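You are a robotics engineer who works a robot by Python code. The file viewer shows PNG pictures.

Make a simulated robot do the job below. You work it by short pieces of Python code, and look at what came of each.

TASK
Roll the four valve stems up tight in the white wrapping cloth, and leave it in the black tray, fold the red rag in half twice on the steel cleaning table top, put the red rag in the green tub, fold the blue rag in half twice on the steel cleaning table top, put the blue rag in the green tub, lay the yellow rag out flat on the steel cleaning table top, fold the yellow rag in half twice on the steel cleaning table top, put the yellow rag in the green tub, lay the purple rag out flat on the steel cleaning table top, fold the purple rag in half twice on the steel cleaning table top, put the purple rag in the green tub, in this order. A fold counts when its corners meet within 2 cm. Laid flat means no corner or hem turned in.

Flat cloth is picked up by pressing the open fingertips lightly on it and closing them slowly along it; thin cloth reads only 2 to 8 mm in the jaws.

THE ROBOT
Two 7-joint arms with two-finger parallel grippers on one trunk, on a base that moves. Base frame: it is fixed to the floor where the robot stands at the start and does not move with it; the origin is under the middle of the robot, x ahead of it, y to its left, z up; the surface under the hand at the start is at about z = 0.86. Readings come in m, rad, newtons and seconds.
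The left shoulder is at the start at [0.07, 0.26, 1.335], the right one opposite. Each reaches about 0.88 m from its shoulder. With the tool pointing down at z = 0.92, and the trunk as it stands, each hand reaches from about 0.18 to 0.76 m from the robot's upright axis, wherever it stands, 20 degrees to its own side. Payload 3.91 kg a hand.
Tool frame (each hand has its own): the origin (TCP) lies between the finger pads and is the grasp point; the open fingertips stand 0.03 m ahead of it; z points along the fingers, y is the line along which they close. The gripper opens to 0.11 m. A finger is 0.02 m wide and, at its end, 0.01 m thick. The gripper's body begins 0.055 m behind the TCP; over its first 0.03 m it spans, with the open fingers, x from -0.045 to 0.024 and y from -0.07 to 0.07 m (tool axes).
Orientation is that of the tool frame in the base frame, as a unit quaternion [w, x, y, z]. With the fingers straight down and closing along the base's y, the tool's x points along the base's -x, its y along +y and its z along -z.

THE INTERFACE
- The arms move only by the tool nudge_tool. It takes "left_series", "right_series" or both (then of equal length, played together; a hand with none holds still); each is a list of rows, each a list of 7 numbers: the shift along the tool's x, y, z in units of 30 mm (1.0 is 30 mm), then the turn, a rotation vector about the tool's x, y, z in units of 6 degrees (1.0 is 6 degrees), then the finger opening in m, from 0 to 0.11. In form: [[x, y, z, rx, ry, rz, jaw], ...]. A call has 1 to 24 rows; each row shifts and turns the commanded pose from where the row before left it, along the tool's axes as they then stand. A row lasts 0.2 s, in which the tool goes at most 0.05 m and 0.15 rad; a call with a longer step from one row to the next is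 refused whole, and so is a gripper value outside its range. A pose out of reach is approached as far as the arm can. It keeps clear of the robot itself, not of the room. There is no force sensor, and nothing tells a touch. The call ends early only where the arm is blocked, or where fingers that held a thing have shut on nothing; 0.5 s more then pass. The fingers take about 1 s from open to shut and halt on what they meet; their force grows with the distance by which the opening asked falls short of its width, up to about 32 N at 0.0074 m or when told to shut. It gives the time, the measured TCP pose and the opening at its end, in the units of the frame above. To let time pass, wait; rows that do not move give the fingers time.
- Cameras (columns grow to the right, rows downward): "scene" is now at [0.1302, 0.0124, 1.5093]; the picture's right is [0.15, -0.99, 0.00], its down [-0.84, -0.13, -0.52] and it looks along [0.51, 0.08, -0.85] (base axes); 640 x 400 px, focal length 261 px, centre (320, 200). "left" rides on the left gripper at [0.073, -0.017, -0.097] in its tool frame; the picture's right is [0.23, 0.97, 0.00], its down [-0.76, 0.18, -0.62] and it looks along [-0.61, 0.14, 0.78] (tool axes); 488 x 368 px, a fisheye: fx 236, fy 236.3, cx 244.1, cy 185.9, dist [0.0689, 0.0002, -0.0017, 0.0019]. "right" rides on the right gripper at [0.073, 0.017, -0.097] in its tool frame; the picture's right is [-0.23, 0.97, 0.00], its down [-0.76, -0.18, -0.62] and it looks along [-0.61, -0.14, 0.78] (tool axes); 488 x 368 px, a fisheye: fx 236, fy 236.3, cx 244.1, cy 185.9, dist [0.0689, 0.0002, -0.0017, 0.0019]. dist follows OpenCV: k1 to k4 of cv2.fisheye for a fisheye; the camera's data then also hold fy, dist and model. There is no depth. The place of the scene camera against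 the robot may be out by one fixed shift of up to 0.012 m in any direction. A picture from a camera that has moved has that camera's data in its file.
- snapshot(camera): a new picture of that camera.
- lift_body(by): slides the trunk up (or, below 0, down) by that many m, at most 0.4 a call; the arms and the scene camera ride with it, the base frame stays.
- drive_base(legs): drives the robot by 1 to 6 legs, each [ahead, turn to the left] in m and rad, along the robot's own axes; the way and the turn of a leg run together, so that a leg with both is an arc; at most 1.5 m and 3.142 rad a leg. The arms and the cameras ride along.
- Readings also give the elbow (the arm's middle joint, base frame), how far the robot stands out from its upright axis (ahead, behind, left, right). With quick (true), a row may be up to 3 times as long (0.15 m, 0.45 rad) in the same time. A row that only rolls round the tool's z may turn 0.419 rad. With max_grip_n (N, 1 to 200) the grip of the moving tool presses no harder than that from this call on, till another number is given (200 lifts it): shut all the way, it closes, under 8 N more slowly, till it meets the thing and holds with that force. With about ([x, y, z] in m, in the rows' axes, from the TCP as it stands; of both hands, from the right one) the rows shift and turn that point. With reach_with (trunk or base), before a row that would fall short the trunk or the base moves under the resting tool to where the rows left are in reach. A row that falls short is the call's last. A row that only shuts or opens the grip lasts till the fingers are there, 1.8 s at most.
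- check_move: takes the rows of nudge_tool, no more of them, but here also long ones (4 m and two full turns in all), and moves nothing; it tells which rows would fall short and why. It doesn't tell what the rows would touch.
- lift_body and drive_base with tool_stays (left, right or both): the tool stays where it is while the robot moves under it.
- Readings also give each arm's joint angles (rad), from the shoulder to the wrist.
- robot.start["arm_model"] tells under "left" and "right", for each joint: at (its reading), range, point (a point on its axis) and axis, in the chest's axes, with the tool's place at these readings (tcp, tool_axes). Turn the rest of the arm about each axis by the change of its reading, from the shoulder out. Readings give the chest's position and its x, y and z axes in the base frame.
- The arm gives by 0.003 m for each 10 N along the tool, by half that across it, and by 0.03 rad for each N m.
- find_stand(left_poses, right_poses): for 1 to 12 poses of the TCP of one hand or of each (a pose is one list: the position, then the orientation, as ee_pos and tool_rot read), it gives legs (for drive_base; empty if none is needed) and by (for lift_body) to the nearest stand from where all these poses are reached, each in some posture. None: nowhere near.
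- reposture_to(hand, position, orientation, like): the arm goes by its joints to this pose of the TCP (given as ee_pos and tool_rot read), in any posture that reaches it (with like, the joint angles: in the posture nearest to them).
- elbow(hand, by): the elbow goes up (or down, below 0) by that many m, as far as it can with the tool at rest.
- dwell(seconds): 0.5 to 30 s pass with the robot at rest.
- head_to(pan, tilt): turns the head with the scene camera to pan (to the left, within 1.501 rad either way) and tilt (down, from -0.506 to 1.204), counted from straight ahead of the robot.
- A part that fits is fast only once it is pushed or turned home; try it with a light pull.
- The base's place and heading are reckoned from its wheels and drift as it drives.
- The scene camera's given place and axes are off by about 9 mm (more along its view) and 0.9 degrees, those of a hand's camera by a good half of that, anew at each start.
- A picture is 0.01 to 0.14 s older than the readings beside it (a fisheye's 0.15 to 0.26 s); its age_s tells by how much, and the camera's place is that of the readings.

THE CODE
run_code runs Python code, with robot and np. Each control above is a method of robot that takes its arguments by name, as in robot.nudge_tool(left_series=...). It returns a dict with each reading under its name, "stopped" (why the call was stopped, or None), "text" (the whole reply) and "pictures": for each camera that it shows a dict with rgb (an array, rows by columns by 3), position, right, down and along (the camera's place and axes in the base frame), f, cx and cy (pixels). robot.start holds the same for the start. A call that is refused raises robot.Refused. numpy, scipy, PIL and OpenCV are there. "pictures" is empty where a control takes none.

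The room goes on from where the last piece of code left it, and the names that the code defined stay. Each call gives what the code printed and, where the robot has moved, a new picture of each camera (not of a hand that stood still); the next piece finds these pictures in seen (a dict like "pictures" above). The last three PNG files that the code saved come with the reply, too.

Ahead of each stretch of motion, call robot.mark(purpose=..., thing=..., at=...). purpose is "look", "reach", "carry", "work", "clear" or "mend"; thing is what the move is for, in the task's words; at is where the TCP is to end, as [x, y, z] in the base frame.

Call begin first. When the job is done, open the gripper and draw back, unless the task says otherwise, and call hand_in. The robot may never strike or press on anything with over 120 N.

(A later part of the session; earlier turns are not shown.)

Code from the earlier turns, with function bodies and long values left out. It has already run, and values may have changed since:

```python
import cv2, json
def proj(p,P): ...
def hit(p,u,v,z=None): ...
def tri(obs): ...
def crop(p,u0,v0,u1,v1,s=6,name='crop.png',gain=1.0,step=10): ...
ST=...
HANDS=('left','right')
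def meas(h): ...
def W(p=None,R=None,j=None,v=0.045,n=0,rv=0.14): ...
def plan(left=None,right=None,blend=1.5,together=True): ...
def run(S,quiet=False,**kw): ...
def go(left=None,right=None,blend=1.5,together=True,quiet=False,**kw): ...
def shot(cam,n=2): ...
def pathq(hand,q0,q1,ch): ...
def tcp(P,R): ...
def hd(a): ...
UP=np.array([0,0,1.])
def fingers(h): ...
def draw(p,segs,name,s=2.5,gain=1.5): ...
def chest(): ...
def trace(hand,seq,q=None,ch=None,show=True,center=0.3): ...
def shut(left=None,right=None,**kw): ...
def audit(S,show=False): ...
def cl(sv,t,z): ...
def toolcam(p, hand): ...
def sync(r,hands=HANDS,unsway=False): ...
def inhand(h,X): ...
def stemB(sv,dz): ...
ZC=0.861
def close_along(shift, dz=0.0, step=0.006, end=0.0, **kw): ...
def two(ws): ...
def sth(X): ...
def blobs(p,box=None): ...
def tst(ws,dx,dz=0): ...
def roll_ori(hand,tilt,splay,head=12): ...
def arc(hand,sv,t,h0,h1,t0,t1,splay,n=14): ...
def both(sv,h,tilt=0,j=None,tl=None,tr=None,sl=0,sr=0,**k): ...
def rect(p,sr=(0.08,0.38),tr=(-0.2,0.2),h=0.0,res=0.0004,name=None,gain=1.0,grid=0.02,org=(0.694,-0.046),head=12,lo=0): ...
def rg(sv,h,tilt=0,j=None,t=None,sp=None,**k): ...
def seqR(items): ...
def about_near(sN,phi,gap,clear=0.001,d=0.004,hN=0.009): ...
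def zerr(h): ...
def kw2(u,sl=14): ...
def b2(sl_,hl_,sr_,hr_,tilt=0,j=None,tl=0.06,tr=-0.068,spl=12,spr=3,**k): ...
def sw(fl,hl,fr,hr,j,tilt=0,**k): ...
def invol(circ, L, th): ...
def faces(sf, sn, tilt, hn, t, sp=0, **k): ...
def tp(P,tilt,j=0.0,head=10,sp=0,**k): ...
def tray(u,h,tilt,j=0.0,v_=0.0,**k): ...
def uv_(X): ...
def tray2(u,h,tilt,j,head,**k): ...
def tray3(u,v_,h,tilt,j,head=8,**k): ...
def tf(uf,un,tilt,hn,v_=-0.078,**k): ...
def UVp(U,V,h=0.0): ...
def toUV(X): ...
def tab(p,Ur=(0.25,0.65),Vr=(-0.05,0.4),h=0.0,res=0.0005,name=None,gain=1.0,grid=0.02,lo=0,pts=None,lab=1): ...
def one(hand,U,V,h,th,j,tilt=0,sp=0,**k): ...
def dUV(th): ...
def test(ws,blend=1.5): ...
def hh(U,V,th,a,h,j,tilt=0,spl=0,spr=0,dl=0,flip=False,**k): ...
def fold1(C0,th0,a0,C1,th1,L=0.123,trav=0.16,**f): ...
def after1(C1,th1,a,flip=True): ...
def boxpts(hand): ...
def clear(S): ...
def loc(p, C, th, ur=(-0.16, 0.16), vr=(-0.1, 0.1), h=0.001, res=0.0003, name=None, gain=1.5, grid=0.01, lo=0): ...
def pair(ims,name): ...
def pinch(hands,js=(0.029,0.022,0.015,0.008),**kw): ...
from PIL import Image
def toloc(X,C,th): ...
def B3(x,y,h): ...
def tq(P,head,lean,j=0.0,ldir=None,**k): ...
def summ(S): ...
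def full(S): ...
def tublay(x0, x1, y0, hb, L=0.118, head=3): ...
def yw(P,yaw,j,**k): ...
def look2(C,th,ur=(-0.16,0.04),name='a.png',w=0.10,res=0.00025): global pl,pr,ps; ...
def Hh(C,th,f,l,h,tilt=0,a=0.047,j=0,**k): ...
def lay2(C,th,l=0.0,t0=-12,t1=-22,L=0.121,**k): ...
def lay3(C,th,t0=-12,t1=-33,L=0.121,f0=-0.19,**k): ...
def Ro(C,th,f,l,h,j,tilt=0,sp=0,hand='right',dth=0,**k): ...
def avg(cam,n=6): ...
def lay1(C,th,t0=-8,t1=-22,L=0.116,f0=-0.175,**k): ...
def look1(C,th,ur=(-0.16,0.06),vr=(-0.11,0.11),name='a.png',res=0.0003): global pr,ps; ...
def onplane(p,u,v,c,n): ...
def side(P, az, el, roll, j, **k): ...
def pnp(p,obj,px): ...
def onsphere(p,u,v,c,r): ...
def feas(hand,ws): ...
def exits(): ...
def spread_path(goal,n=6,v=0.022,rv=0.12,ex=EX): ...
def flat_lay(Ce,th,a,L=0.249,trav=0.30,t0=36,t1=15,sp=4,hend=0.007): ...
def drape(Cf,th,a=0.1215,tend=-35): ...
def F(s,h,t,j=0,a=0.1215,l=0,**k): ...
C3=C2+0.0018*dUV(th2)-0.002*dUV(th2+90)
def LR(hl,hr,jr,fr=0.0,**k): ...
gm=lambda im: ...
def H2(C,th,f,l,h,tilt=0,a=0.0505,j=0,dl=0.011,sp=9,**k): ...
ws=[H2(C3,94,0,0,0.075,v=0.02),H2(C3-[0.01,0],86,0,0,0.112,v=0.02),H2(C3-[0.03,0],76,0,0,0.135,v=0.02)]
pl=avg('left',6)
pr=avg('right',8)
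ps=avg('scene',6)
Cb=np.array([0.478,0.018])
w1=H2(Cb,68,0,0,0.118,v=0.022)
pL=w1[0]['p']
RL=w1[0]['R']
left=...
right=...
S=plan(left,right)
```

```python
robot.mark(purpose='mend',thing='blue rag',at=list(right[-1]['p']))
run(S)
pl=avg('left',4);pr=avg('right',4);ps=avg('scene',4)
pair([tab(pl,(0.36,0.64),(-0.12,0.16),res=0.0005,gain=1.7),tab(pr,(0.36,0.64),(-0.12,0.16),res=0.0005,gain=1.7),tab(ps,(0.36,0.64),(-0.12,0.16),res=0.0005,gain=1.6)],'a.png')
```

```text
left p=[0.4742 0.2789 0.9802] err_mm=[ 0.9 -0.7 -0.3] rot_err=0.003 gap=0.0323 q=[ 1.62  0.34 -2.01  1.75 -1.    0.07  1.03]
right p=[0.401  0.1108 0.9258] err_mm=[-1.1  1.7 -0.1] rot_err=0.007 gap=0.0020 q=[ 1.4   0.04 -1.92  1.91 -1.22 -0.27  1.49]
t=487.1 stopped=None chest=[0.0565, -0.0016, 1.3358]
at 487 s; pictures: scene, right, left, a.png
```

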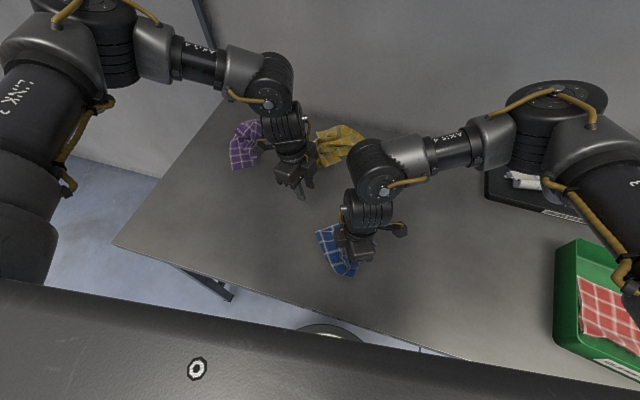

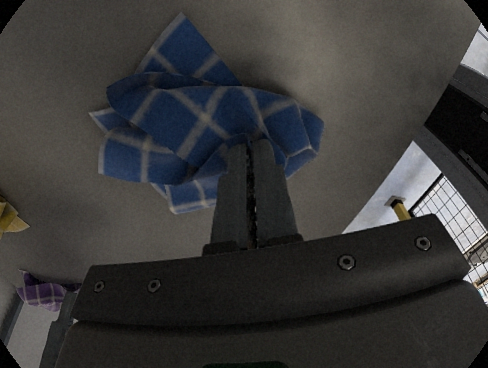

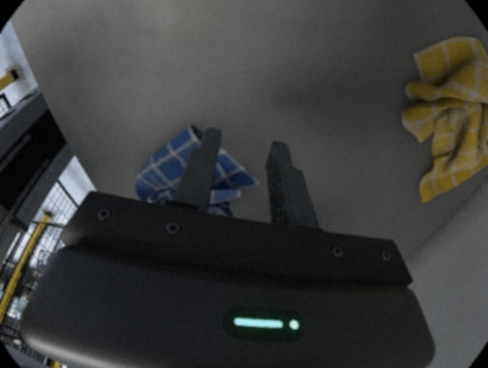

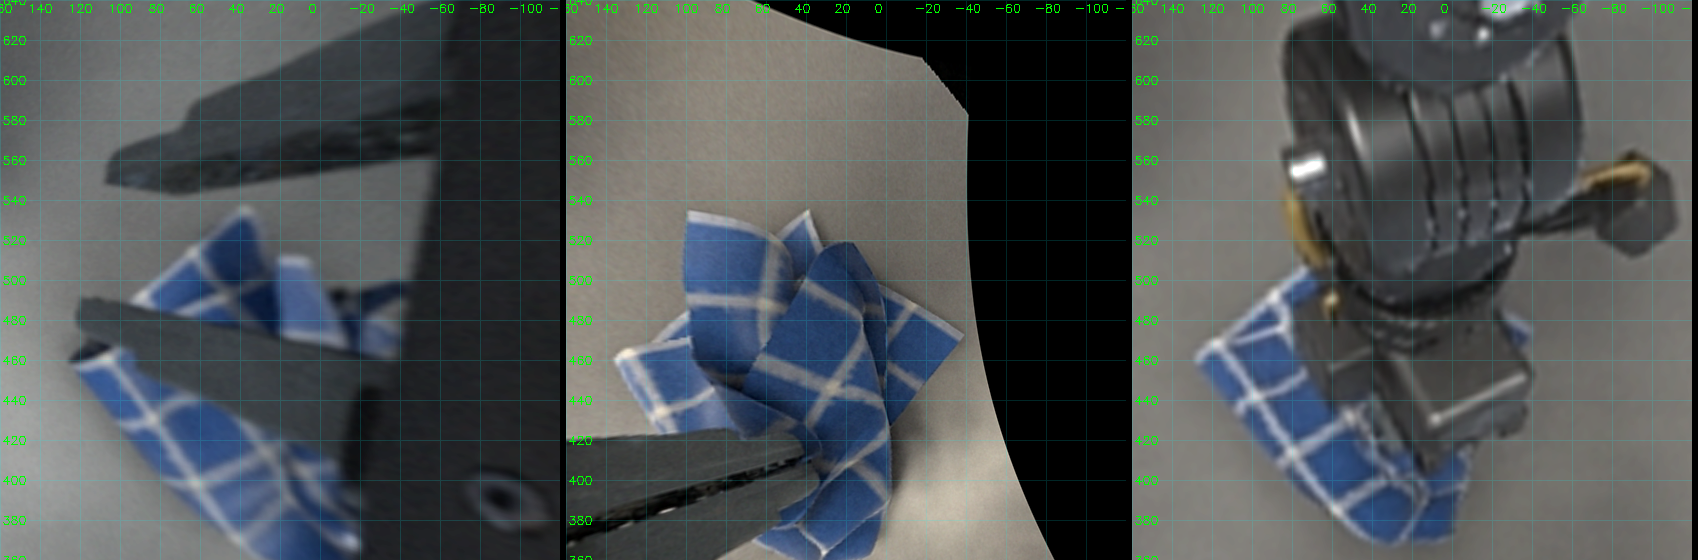

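```python
pl=avg('left',8);pr=avg('right',8)
Image.fromarray(gm(crop(pr,70,0,340,230,s=5,name=None,step=10))).save('a.png')
Image.fromarray(gm(crop(pl,120,110,280,230,s=8,name=None,step=10))).save('b.png')
```

```text
at 487 s; pictures: a.png, b.png
```

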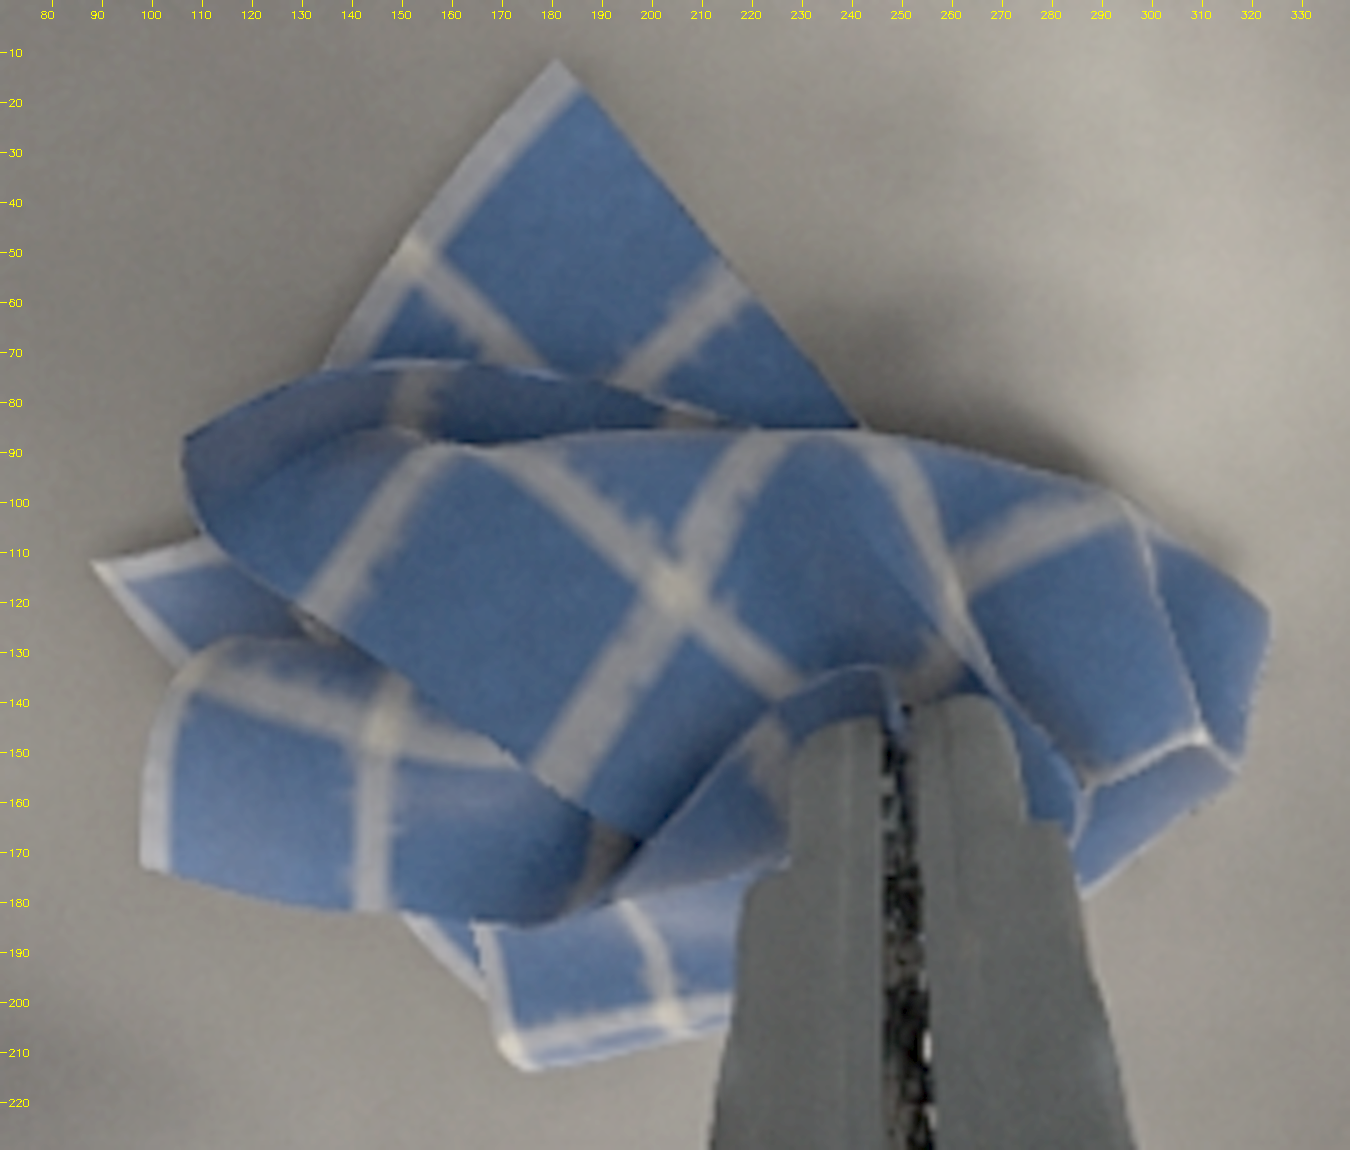

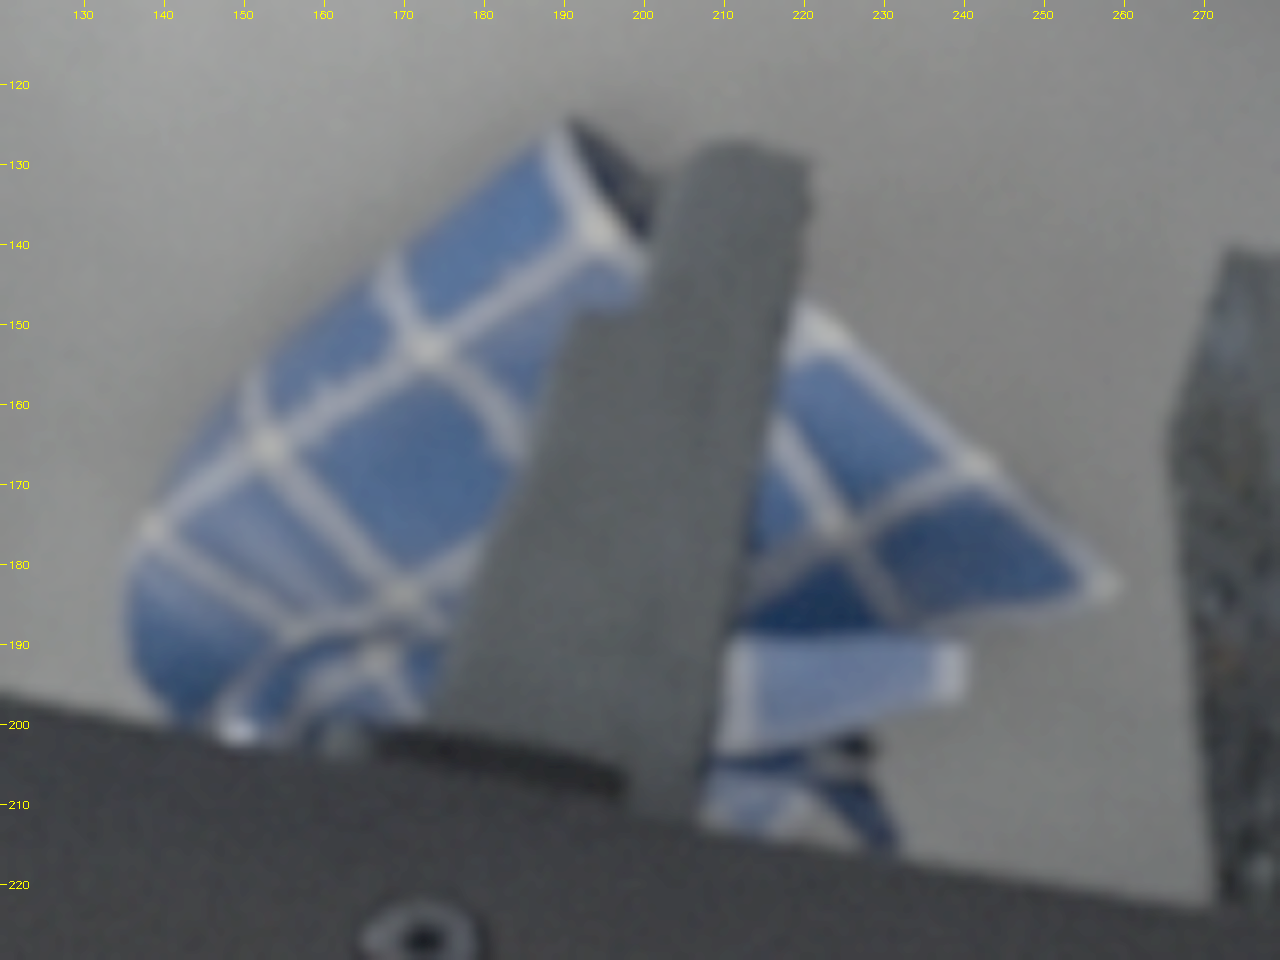

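```python
def T2(*o):
    X,e=tri(list(o));return np.round(toUV(X),4),e
print('TL',T2((pr,97.5,173),(pl,240.5,190)))
print('TL stripe',T2((pr,144,182),(pl,212,190)))
print('LL',T2((pr,88,111.5),(pl,260,182.5)))
print('LR',np.round(toUV(hit(pr,181,11,ZC+.002)),4),np.round(toUV(hit(pr,152,49,ZC+.002)),4),np.round(toUV(hit(pr,216,53,ZC+.002)),4))
print('TR?',T2((pr,106,88),(pl,232,216)))
print('loop',T2((pr,172,209),(pl,194.5,138)))
for n,(u,v) in dict(a=(108,136),b=(146,146),c=(106,88),d=(132,124),e=(180,156),f=(205,119),g=(154,72)).items():
    print(n,[np.round(toUV(hit(pr,u,v,ZC+h_))[:2],3) for h_ in (0.01,0.03,0.05)])
```

```text
TL (array([0.514 , 0.0639, 0.0358]), [np.float64(0.0009), np.float64(0.0009)])
TL stripe (array([0.4804, 0.0628, 0.0368]), [np.float64(0.002), np.float64(0.002)])
LL (array([ 0.5372,  0.0384, -0.0006]), [np.float64(0.0013), np.float64(0.0013)])
LR [ 0.4723 -0.0393  0.002 ] [ 0.4866 -0.0142  0.002 ] [ 0.4475 -0.0189  0.002 ]
TR? (array([0.5031, 0.0034, 0.0311]), [np.float64(0.0001), np.float64(0.0001)])
loop (array([0.4629, 0.1159, 0.011 ]), [np.float64(0.0013), np.float64(0.0013)])
a [array([0.515, 0.05 ]), array([0.504, 0.036]), array([0.494, 0.022])]
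b [array([0.485, 0.053]), array([0.479, 0.039]), array([0.473, 0.024])]
c [array([0.514, 0.013]), array([0.504, 0.004]), array([ 0.493, -0.005])]
d [array([0.495, 0.037]), array([0.488, 0.024]), array([0.48 , 0.012])]
e [array([0.459, 0.057]), array([0.457, 0.042]), array([0.454, 0.026])]
f [array([0.446, 0.023]), array([0.445, 0.012]), array([0.445, 0.002])]
g [array([ 0.482, -0.002]), array([ 0.476, -0.009]), array([ 0.47 , -0.016])]
at 487 s; pictures: none, as the robot has not moved
```

```python
right=[one('right',0.388,0.04,0.05,40,0,sp=4,v=0.015),one('right',0.36,0.058,0.033,40,0,sp=4,v=0.015)]
S=plan(right=right);full(S);print(clear(S));run(S)
pl=avg('left',4);pr=avg('right',4);ps=avg('scene',4)
pair([tab(pl,(0.32,0.60),(-0.12,0.16),res=0.0005,gain=1.7),tab(pr,(0.32,0.60),(-0.12,0.16),res=0.0005,gain=1.7),tab(ps,(0.32,0.60),(-0.12,0.16),res=0.0005,gain=1.6)],'a.png')
```

```text
right 7 min [ 1.45 -0.15 -2.04  1.93 -1.12 -0.28  1.55] max [ 1.51 -0.   -2.03  1.97 -1.09 -0.24  1.72] step 0.05 err 0.0000
every row is in reach
[0.065 0.061 0.056 0.053 0.054 0.058 0.06 ]
right p=[0.3406 0.1315 0.9245] err_mm=[-0.8  1.5  0.6] rot_err=0.002 gap=0.0020 q=[ 1.41 -0.13 -1.97  1.94 -1.2  -0.3   1.7 ]
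t=489.0 stopped=None chest=[0.0564, -0.0012, 1.336]
at 489 s; pictures: scene, right, a.png
```

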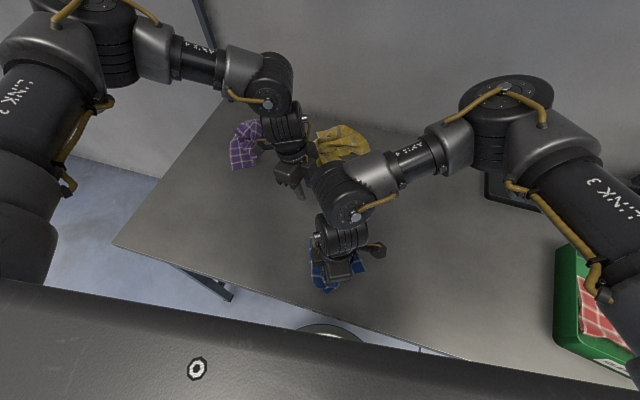

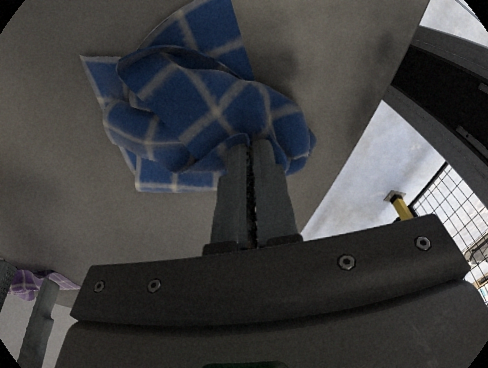

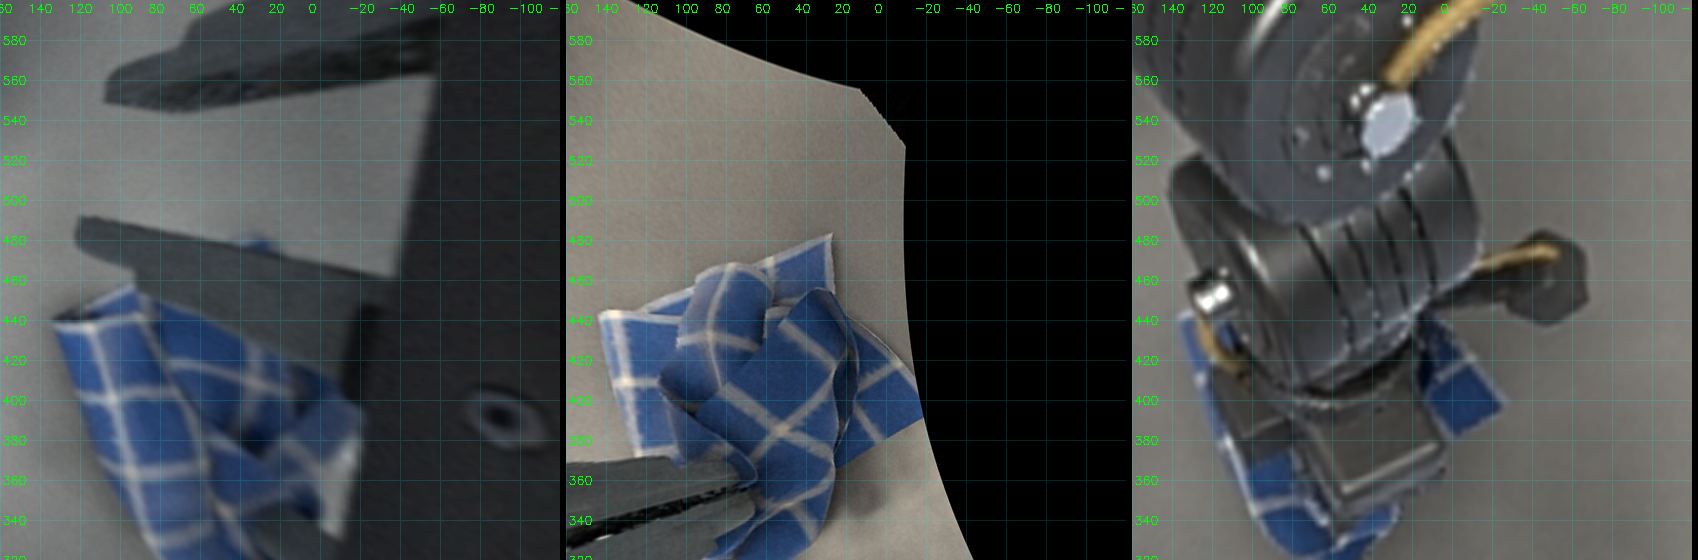

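```python
pr=avg('right',8)
im=gm(crop(pr,60,0,330,210,s=5,name=None,step=10))
for (U,V) in[(0.48,0.02),(0.46,0.02),(0.46,0.04),(0.44,0.04),(0.46,0.06),(0.48,0.04),(0.48,0.06),(0.44,0.06)]:
    u,v=proj(pr,UVp(U,V,0.001));c=(int((u-60+.5)*5),int((v+.5)*5));cv2.circle(im,c,4,(255,0,0),1);cv2.putText(im,'%d,%d'%(U*1000,V*1000),c,0,0.4,(255,255,0),1)
Image.fromarray(im).save('a.png')
```

```text
at 489 s; pictures: a.png
```

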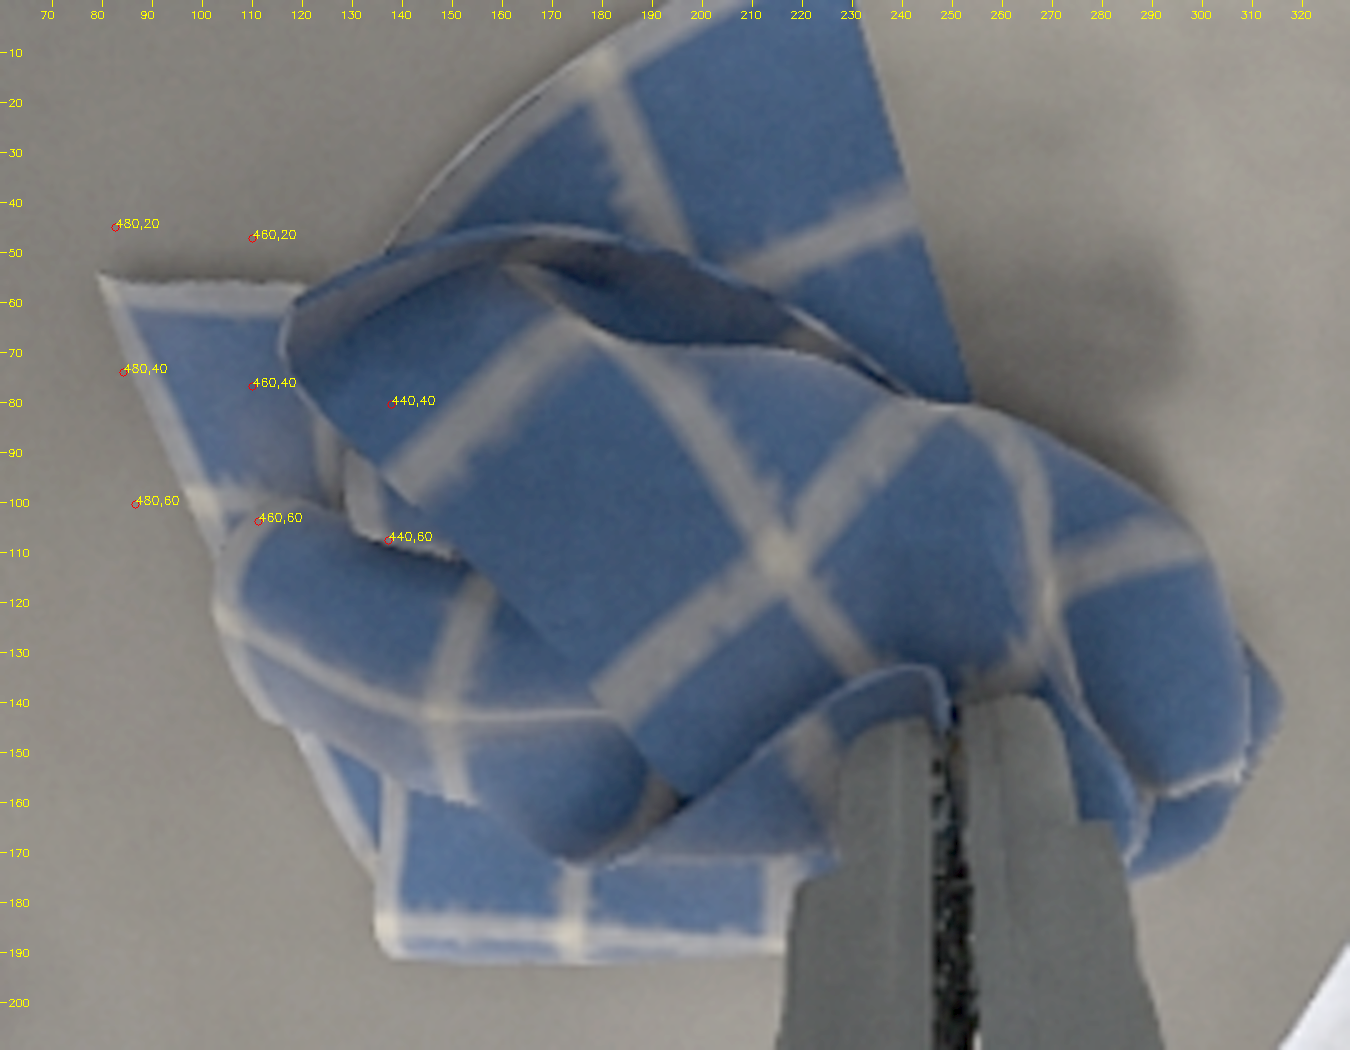

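```python
for thl in (-78,-60):
  for thr,tl_,spr_ in ((40,0,4),(40,15,4),(55,12,10),(70,5,12),(85,0,12)):
    left=[one('left',0.53,0.10,0.08,-40,0.03,sp=6),one('left',0.478,0.036,0.045,thl,0.028,sp=3),one('left',0.470,0.036,0.0,thl,0.028,sp=3)]
    r_=one('right',0.36,0.058,0.033,thr,0,tilt=tl_,sp=-spr_ if thr>50 else spr_)
    S=plan(left,[r_,r_,r_]);print(thl,thr,tl_,spr_,clear(S)[-5:],np.round(trace('right',S['right'],show=False)[-1],2))
print(np.round(trace('left',S['left'],show=False)[-1],2))
```

```text
-78 40 0 4 [0.023 0.016 0.014 0.014 0.005] [ 1.45 -0.15 -2.04  1.95 -1.12 -0.28  1.71  0.    0.  ]
-78 40 15 4 [0.049 0.036 0.025 0.02  0.019] [ 1.45 -0.24 -2.13  2.1  -1.2  -0.63  1.97  0.    0.  ]
-78 55 12 10 [0.051 0.042 0.036 0.031 0.033] [ 1.43 -0.38 -2.11  1.99 -1.41 -0.48  1.85  0.    0.  ]
-78 70 5 12 [0.052 0.04  0.025 0.016 0.019] [ 1.46 -0.38 -2.1   1.95 -1.35 -0.38  1.51  0.    0.  ]
-78 85 0 12 [0.035 0.026 0.012 0.009 0.016] [ 1.47 -0.38 -2.1   1.93 -1.33 -0.34  1.21  0.    0.  ]
-60 40 0 4 [0.04  0.017 0.014 0.009 0.005] [ 1.45 -0.15 -2.04  1.95 -1.12 -0.28  1.71  0.    0.  ]
-60 40 15 4 [0.068 0.043 0.02  0.011 0.017] [ 1.45 -0.24 -2.13  2.1  -1.2  -0.63  1.97  0.    0.  ]
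-60 55 12 10 [0.064 0.04  0.02  0.012 0.019] [ 1.43 -0.38 -2.11  1.99 -1.41 -0.48  1.85  0.    0.  ]
-60 70 5 12 [0.059 0.041 0.026 0.016 0.019] [ 1.46 -0.38 -2.1   1.95 -1.35 -0.38  1.51  0.    0.  ]
-60 85 0 12 [0.066 0.037 0.017 0.005 0.014] [ 1.47 -0.38 -2.1   1.93 -1.34 -0.34  1.21  0.    0.  ]
[ 1.41 -0.09 -2.03  1.54 -1.11 -0.1   0.22  0.04  0.  ]
at 489 s; pictures: none, as the robot has not moved
```

```python
left=[one('left',0.535,0.10,0.075,-40,0.03,sp=8,v=0.035),one('left',0.50,0.045,0.05,-72,0.028,sp=6,v=0.03),one('left',0.480,0.036,0.03,-78,0.028,sp=5,v=0.02)]
r_=one('right',0.36,0.058,0.036,46,0,tilt=16,sp=-4,n=5)
S=plan(left,[r_],together=False);full(S);print(clear(S));run(S)
pl=avg('left',5);pr=avg('right',4)
pair([tab(pl,(0.36,0.54),(-0.06,0.12),res=0.00025,gain=1.8,grid=0.01,lab=2),tab(pr,(0.36,0.54),(-0.06,0.12),res=0.00025,gain=1.8,grid=0.01,lab=2)],'a.png')
```

```text
left 12 min [ 1.5  -0.11 -2.05  1.5  -1.1   0.04 -0.07] max [ 1.6   0.34 -1.98  1.74 -1.02  0.18  0.98] step 0.13 err 0.0000
right 12 min [ 1.45 -0.38 -2.17  1.96 -1.28 -0.55  1.73] max [ 1.5  -0.16 -2.04  2.07 -1.13 -0.3   2.04] step 0.06 err 0.0000
every row is in reach
[0.061 0.063 0.07  0.076 0.085 0.087 0.08  0.07  0.061 0.051 0.043 0.04 ]
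left p=[0.4656 0.135  0.9212] err_mm=[ 1.  -0.6  0.3] rot_err=0.005 gap=0.0292 q=[ 1.58 -0.16 -2.18  1.55 -0.96  0.11  0.  ]
right p=[0.3319 0.1286 0.9262] err_mm=[-0.9  1.5  0.4] rot_err=0.005 gap=0.0020 q=[ 1.46 -0.36 -2.13  2.06 -1.34 -0.56  2.02]
t=491.9 stopped=None chest=[0.0564, -0.0014, 1.335]
at 492 s; pictures: scene, right, left, a.png
```

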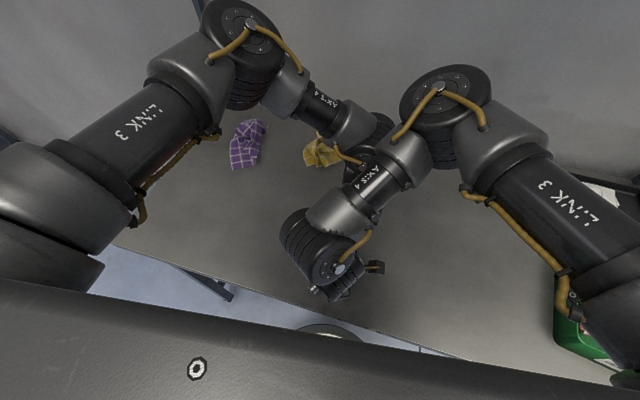

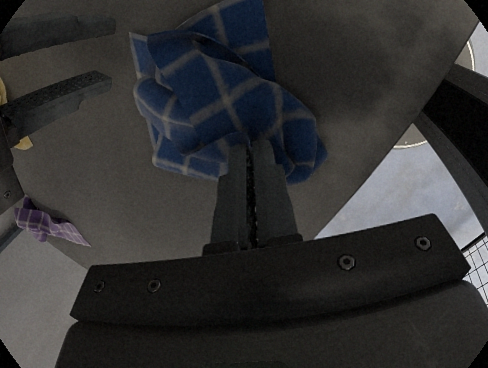

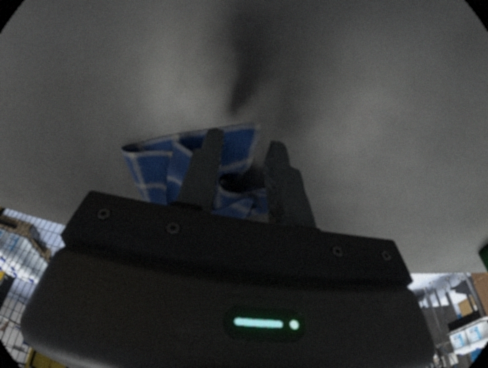

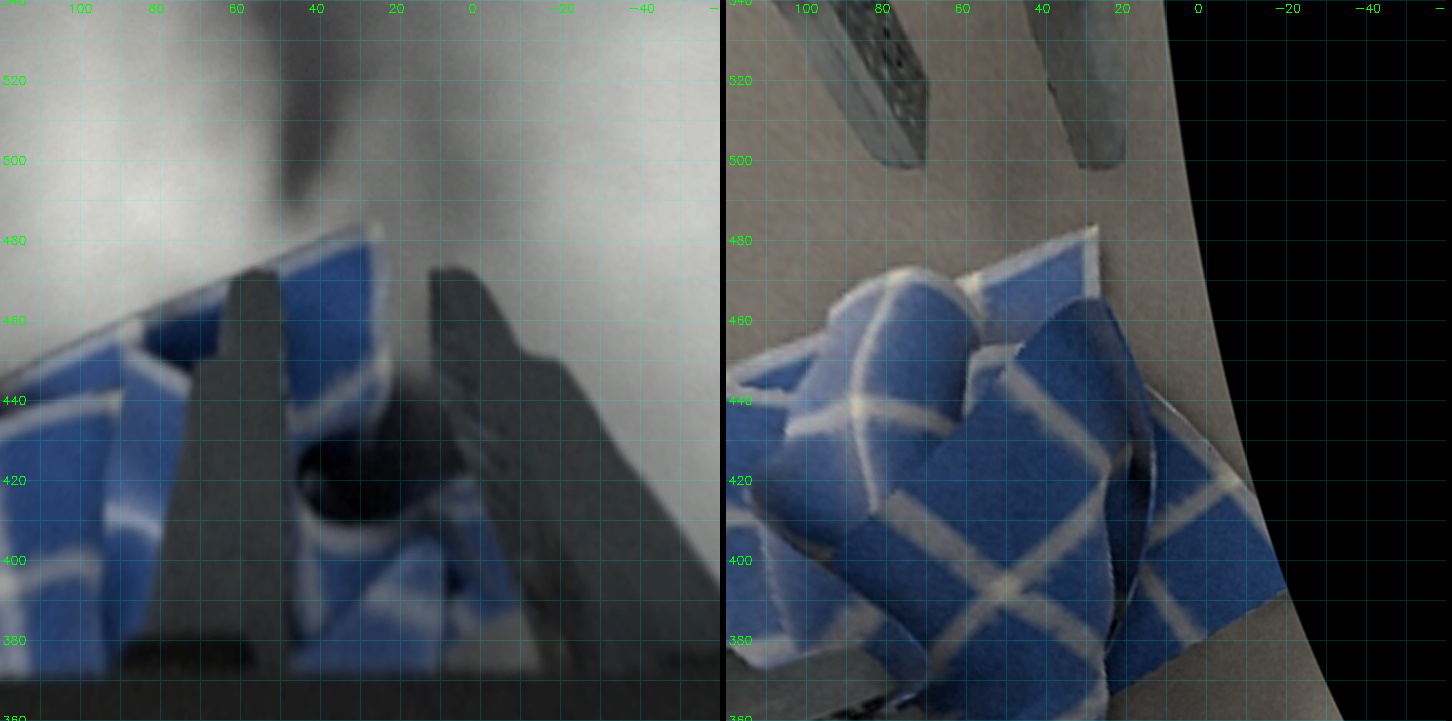

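```python
left=[one('left',0.473,0.0355,0.012,-78,0.028,sp=3,v=0.012),one('left',0.469,0.0355,-0.0015,-78,0.028,sp=3,v=0.007)]
S=plan(left,blend=1.0);print(clear(S));run(S)
S={'left':[(ST['cmd']['left'][0]+UP*0.0002*(-1)**i,ST['cmd']['left'][1],j) for i,j in enumerate((0.024,0.019,0.014))]}
run(S)
p1=avg('left',4);q1=avg('right',4)
pinch(['left'],js=(0.009,))
pl=avg('left',4);pr=avg('right',4)
pair([gm(crop(p1,200,90,300,190,s=4,name=None)),gm(crop(pl,200,90,300,190,s=4,name=None)),gm(crop(q1,90,0,190,100,s=4,name=None)),gm(crop(pr,90,0,190,100,s=4,name=None))],'a.png')
```

```text
[0.036 0.031 0.03  0.029 0.028]
left p=[0.4541 0.1325 0.8916] err_mm=[ 1.2 -0.1  2.1] rot_err=0.008 gap=0.0292 q=[ 1.48 -0.15 -2.16  1.54 -1.   -0.02 -0.02]
t=493.3 stopped=None chest=[0.0557, -0.0015, 1.3356]
left p=[0.4541 0.1328 0.8916] err_mm=[1.2 0.2 1.9] rot_err=0.007 gap=0.0139 q=[ 1.48 -0.15 -2.16  1.54 -1.   -0.02 -0.02]
t=499.5 stopped=None chest=[0.0557, -0.0012, 1.3355]
left p=[0.4537 0.1329 0.8917] err_mm=[0.8 0.3 2. ] rot_err=0.007 gap=0.0031 q=[ 1.48 -0.14 -2.16  1.55 -1.   -0.03 -0.02]
t=505.4 stopped=None chest=[0.0559, -0.0012, 1.3355]
at 505 s; pictures: scene, left, a.png
```

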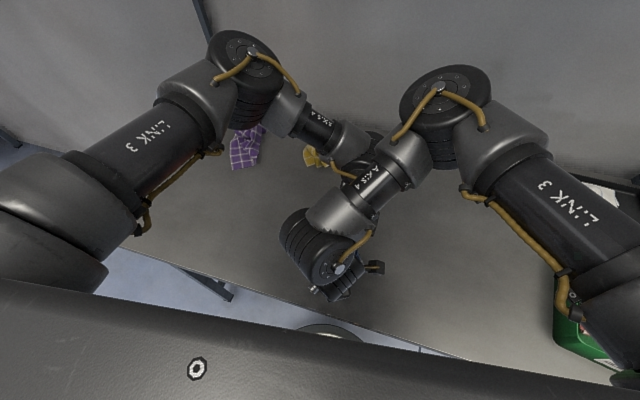

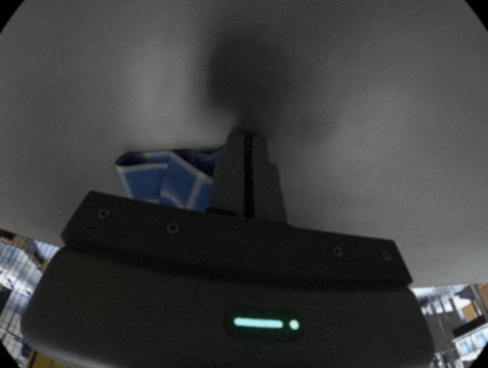

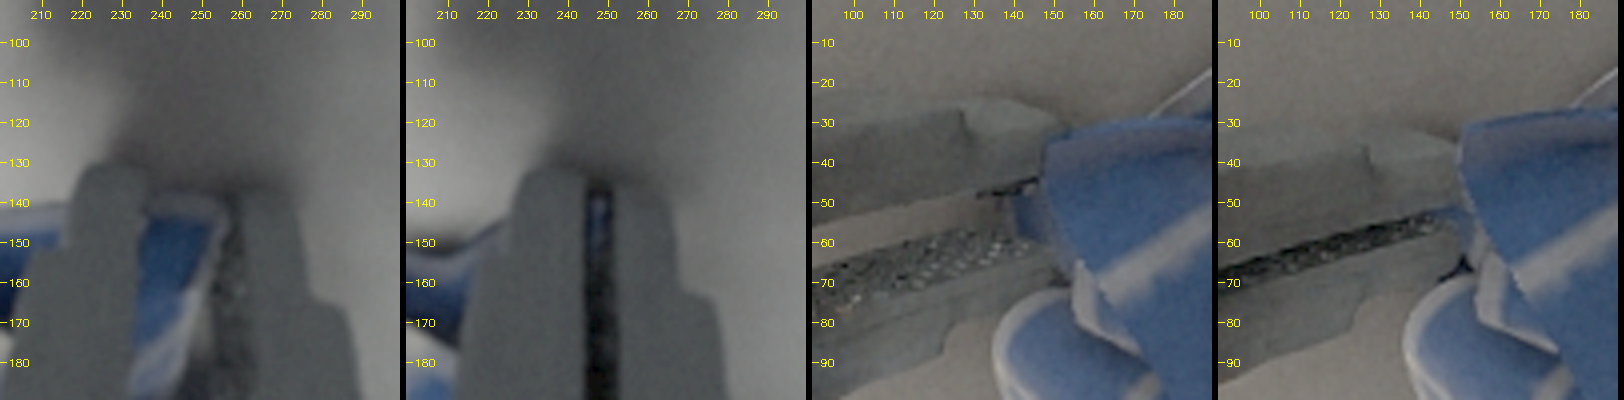

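```python
left=[one('left',0.478,0.037,0.008,-77,0,sp=3,v=0.008),one('left',0.52,0.06,0.018,-58,0,sp=3,v=0.02),one('left',0.565,0.105,0.02,-30,0,sp=3,v=0.02)]
S=plan(left,blend=1.2);full(S);print(clear(S));run(S)
pl=avg('left',4);pr=avg('right',4);ps=avg('scene',4)
pair([tab(pl,(0.32,0.60),(-0.10,0.18),res=0.0005,gain=1.7),tab(pr,(0.32,0.60),(-0.10,0.18),res=0.0005,gain=1.7)],'a.png')
```

```text
left 9 min [ 1.42 -0.11 -2.05  1.3  -1.12 -0.07 -0.08] max [ 1.46  0.03 -2.01  1.52 -1.1   0.05  0.42] step 0.08 err 0.0000
every row is in reach
[0.03  0.035 0.043 0.056 0.067 0.077 0.086 0.094 0.098]
left p=[0.5327 0.2218 0.9112] err_mm=[1.1 0.3 0.2] rot_err=0.006 gap=0.0031 q=[ 1.46  0.02 -2.02  1.3  -1.09  0.06  0.42]
t=507.7 stopped=None chest=[0.0563, -0.0011, 1.3355]
at 508 s; pictures: scene, left, a.png
```

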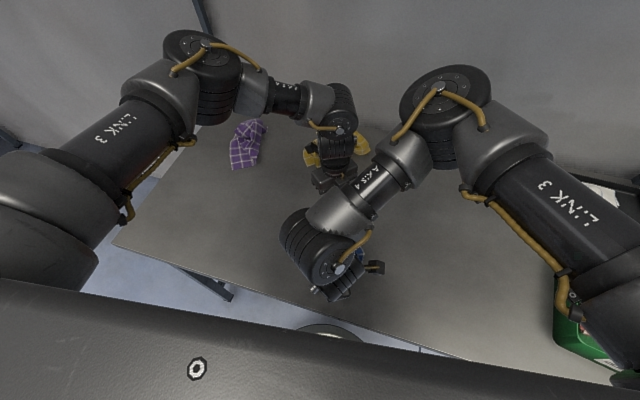

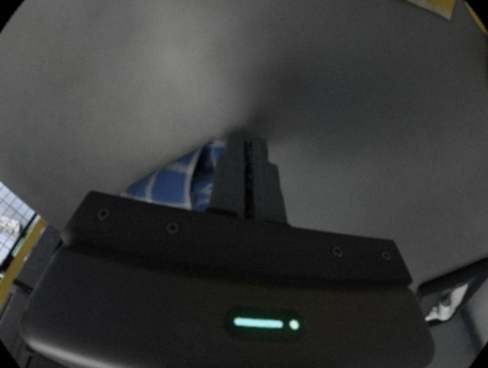

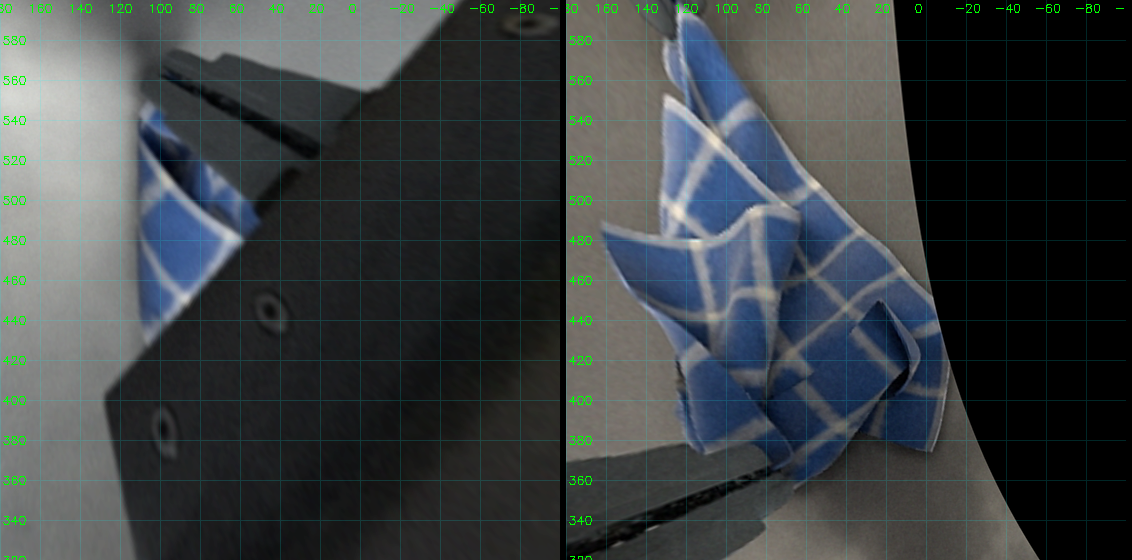

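```python
right=[one('right',0.36,0.058,0.04,46,0.022,tilt=14,sp=-4,n=2.5),one('right',0.365,0.05,0.068,52,0.028,tilt=8,sp=-2,v=0.02),one('right',0.38,0.012,0.062,75,0.028,sp=0,v=0.025),one('right',0.384,0.004,0.042,90,0.028,sp=0,v=0.02)]
S=plan(right=right,blend=1.2);full(S);print(clear(S));run(S)
pl=avg('left',4);pr=avg('right',5);ps=avg('scene',4)
pair([tab(pr,(0.32,0.50),(-0.07,0.11),res=0.00025,gain=1.8,grid=0.01,lab=2),tab(ps,(0.32,0.50),(-0.07,0.11),res=0.00025,gain=1.7,grid=0.01,lab=2)],'a.png')
```

```text
right 11 min [ 1.5  -0.38 -2.17  2.05 -1.27 -0.54  0.86] max [ 1.6  -0.07 -2.08  2.1  -1.11 -0.24  2.03] step 0.18 err 0.0000
every row is in reach
[0.098 0.096 0.095 0.091 0.087 0.083 0.081 0.081 0.081 0.084 0.086]
right p=[0.3738 0.085  0.9331] err_mm=[-1.   1.2  0.1] rot_err=0.003 gap=0.0282 q=[ 1.51 -0.07 -2.07  2.05 -1.15 -0.28  0.86]
t=510.5 stopped=None chest=[0.0563, -0.0012, 1.3364]
at 510 s; pictures: scene, right, a.png
```

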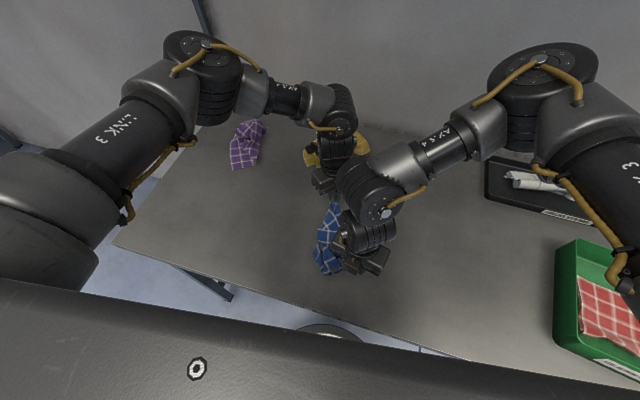

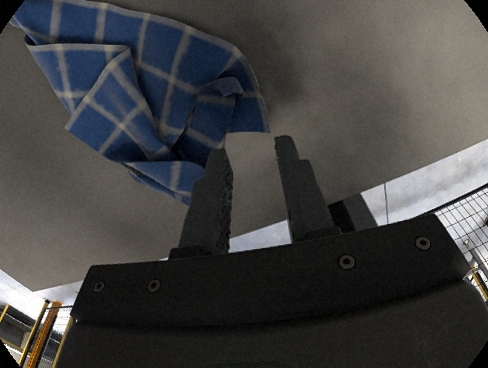

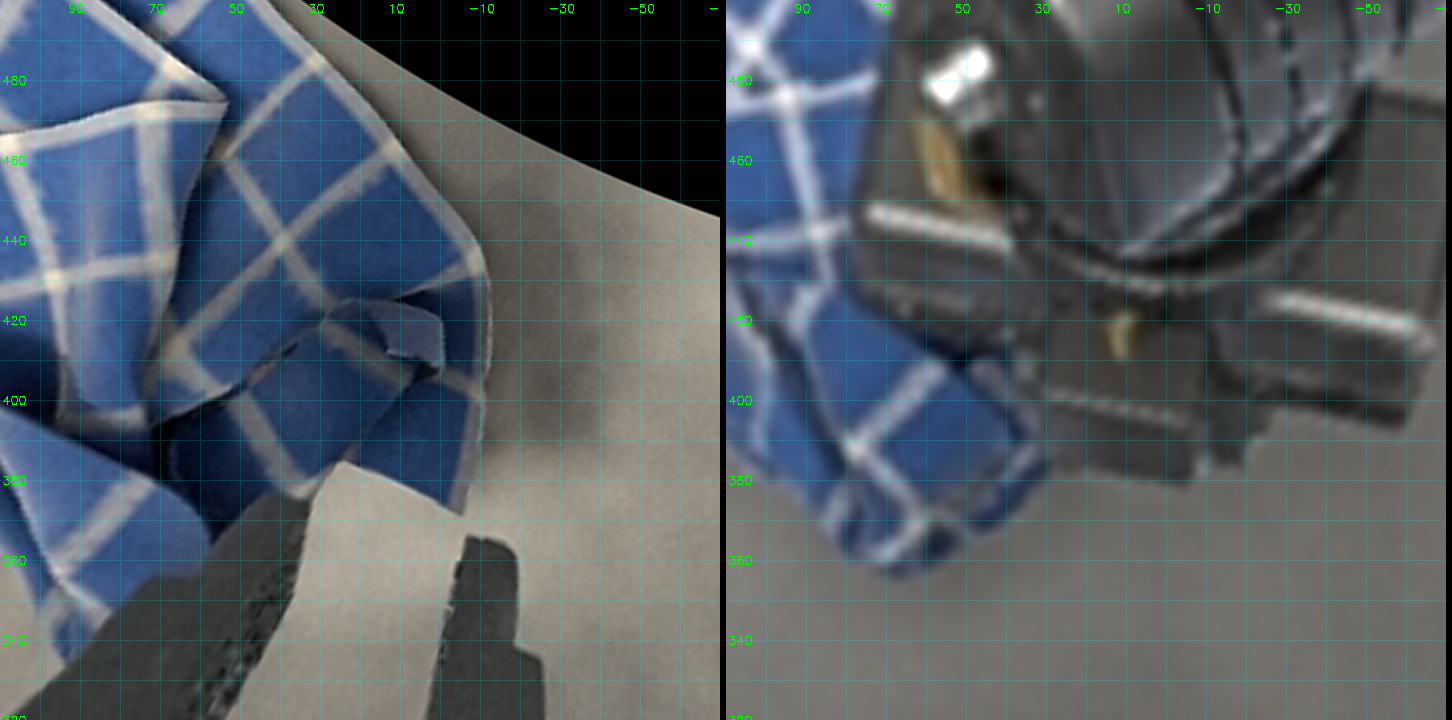

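```python
right=[one('right',0.383,-0.007,0.02,90,0.028,sp=1,v=0.015),one('right',0.384,-0.006,0.005,90,0.028,sp=1,v=0.01),one('right',0.386,0.002,0.004,90,0.028,sp=1,v=0.006),one('right',0.386,0.002,-0.0015,90,0.028,sp=1,v=0.005)]
S=plan(right=right,blend=1.0);run(S)
q0=avg('right',3)
S={'right':[(ST['cmd']['right'][0]+UP*0.0002*(-1)**i,ST['cmd']['right'][1],j) for i,j in enumerate((0.024,0.019,0.014))]}
run(S)
q1=avg('right',3)
pair([gm(crop(q0,180,70,320,190,s=5,name=None)),gm(crop(q1,180,70,320,190,s=5,name=None))],'a.png')
```

```text
right p=[0.3764 0.0839 0.8915] err_mm=[-1.3  1.7  2. ] rot_err=0.001 gap=0.0279 q=[ 1.41 -0.05 -2.12  1.95 -1.1  -0.33  0.74]
t=512.1 stopped=None chest=[0.0561, -0.0013, 1.3366]
right p=[0.3764 0.0841 0.8916] err_mm=[-1.3  1.9  1.9] rot_err=0.005 gap=0.0143 q=[ 1.41 -0.04 -2.12  1.95 -1.1  -0.33  0.74]
t=513.1 stopped=None chest=[0.0561, -0.0011, 1.3364]
at 513 s; pictures: scene, right, a.png
```

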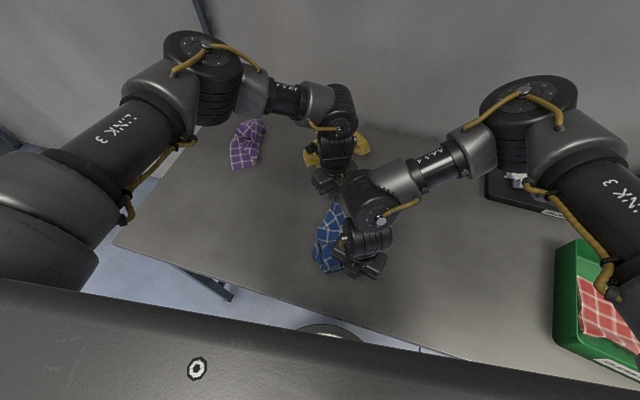

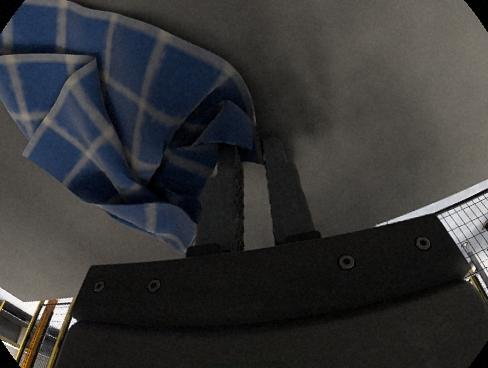

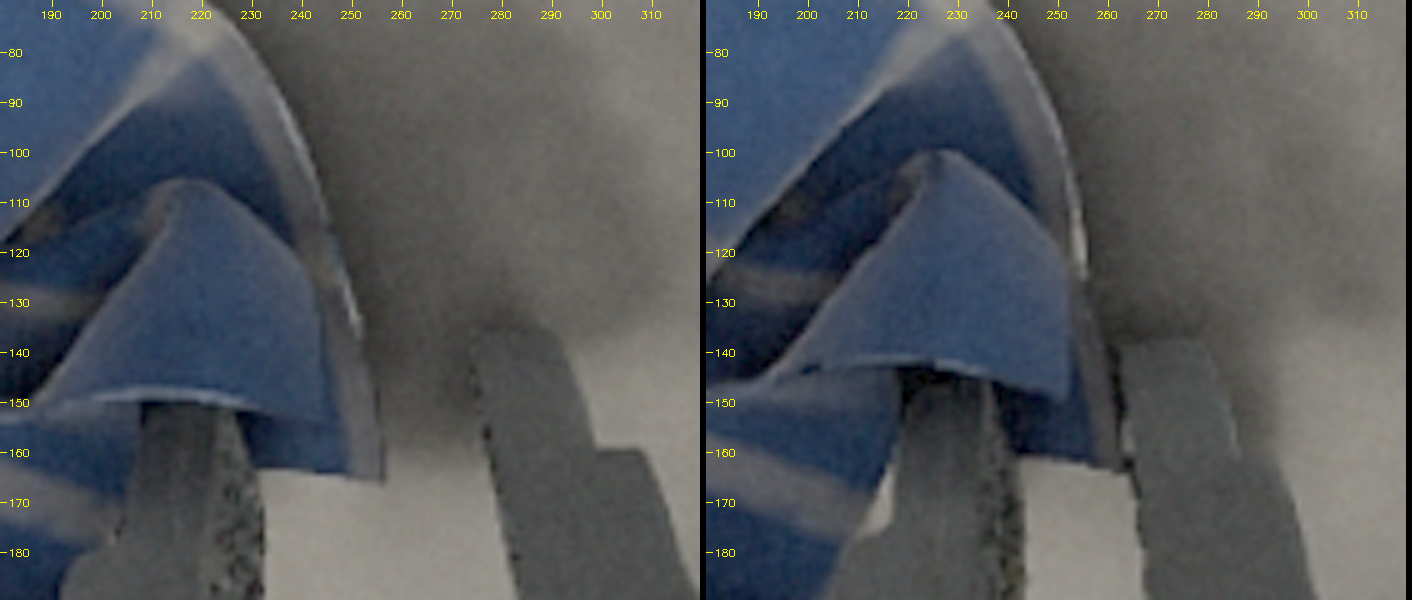

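```python
pinch(['right'],js=(0.010,0.006))
q0=avg('right',3)
go(right=[one('right',0.386,0.0,0.008,90,0,sp=1,v=0.006),one('right',0.386,-0.02,0.03,95,0,sp=1,v=0.015)],blend=1.0)
q1=avg('right',4)
pair([gm(crop(q0,180,70,320,190,s=5,name=None)),gm(crop(q1,180,70,320,190,s=5,name=None))],'a.png')
```

```text
right p=[0.3765 0.0839 0.8916] err_mm=[-1.2  1.7  1.9] rot_err=0.005 gap=0.0017 q=[ 1.41 -0.05 -2.12  1.95 -1.1  -0.33  0.74]
t=514.1 stopped=None chest=[0.056, -0.0009, 1.3364]
right p=[0.3811 0.0624 0.9214] err_mm=[-1.1  1.7  0.4] rot_err=0.003 gap=0.0017 q=[ 1.5  -0.   -2.11  2.08 -1.11 -0.31  0.73]
t=515.5 stopped=None chest=[0.0562, -0.001, 1.3351]
at 516 s; pictures: scene, right, a.png
```

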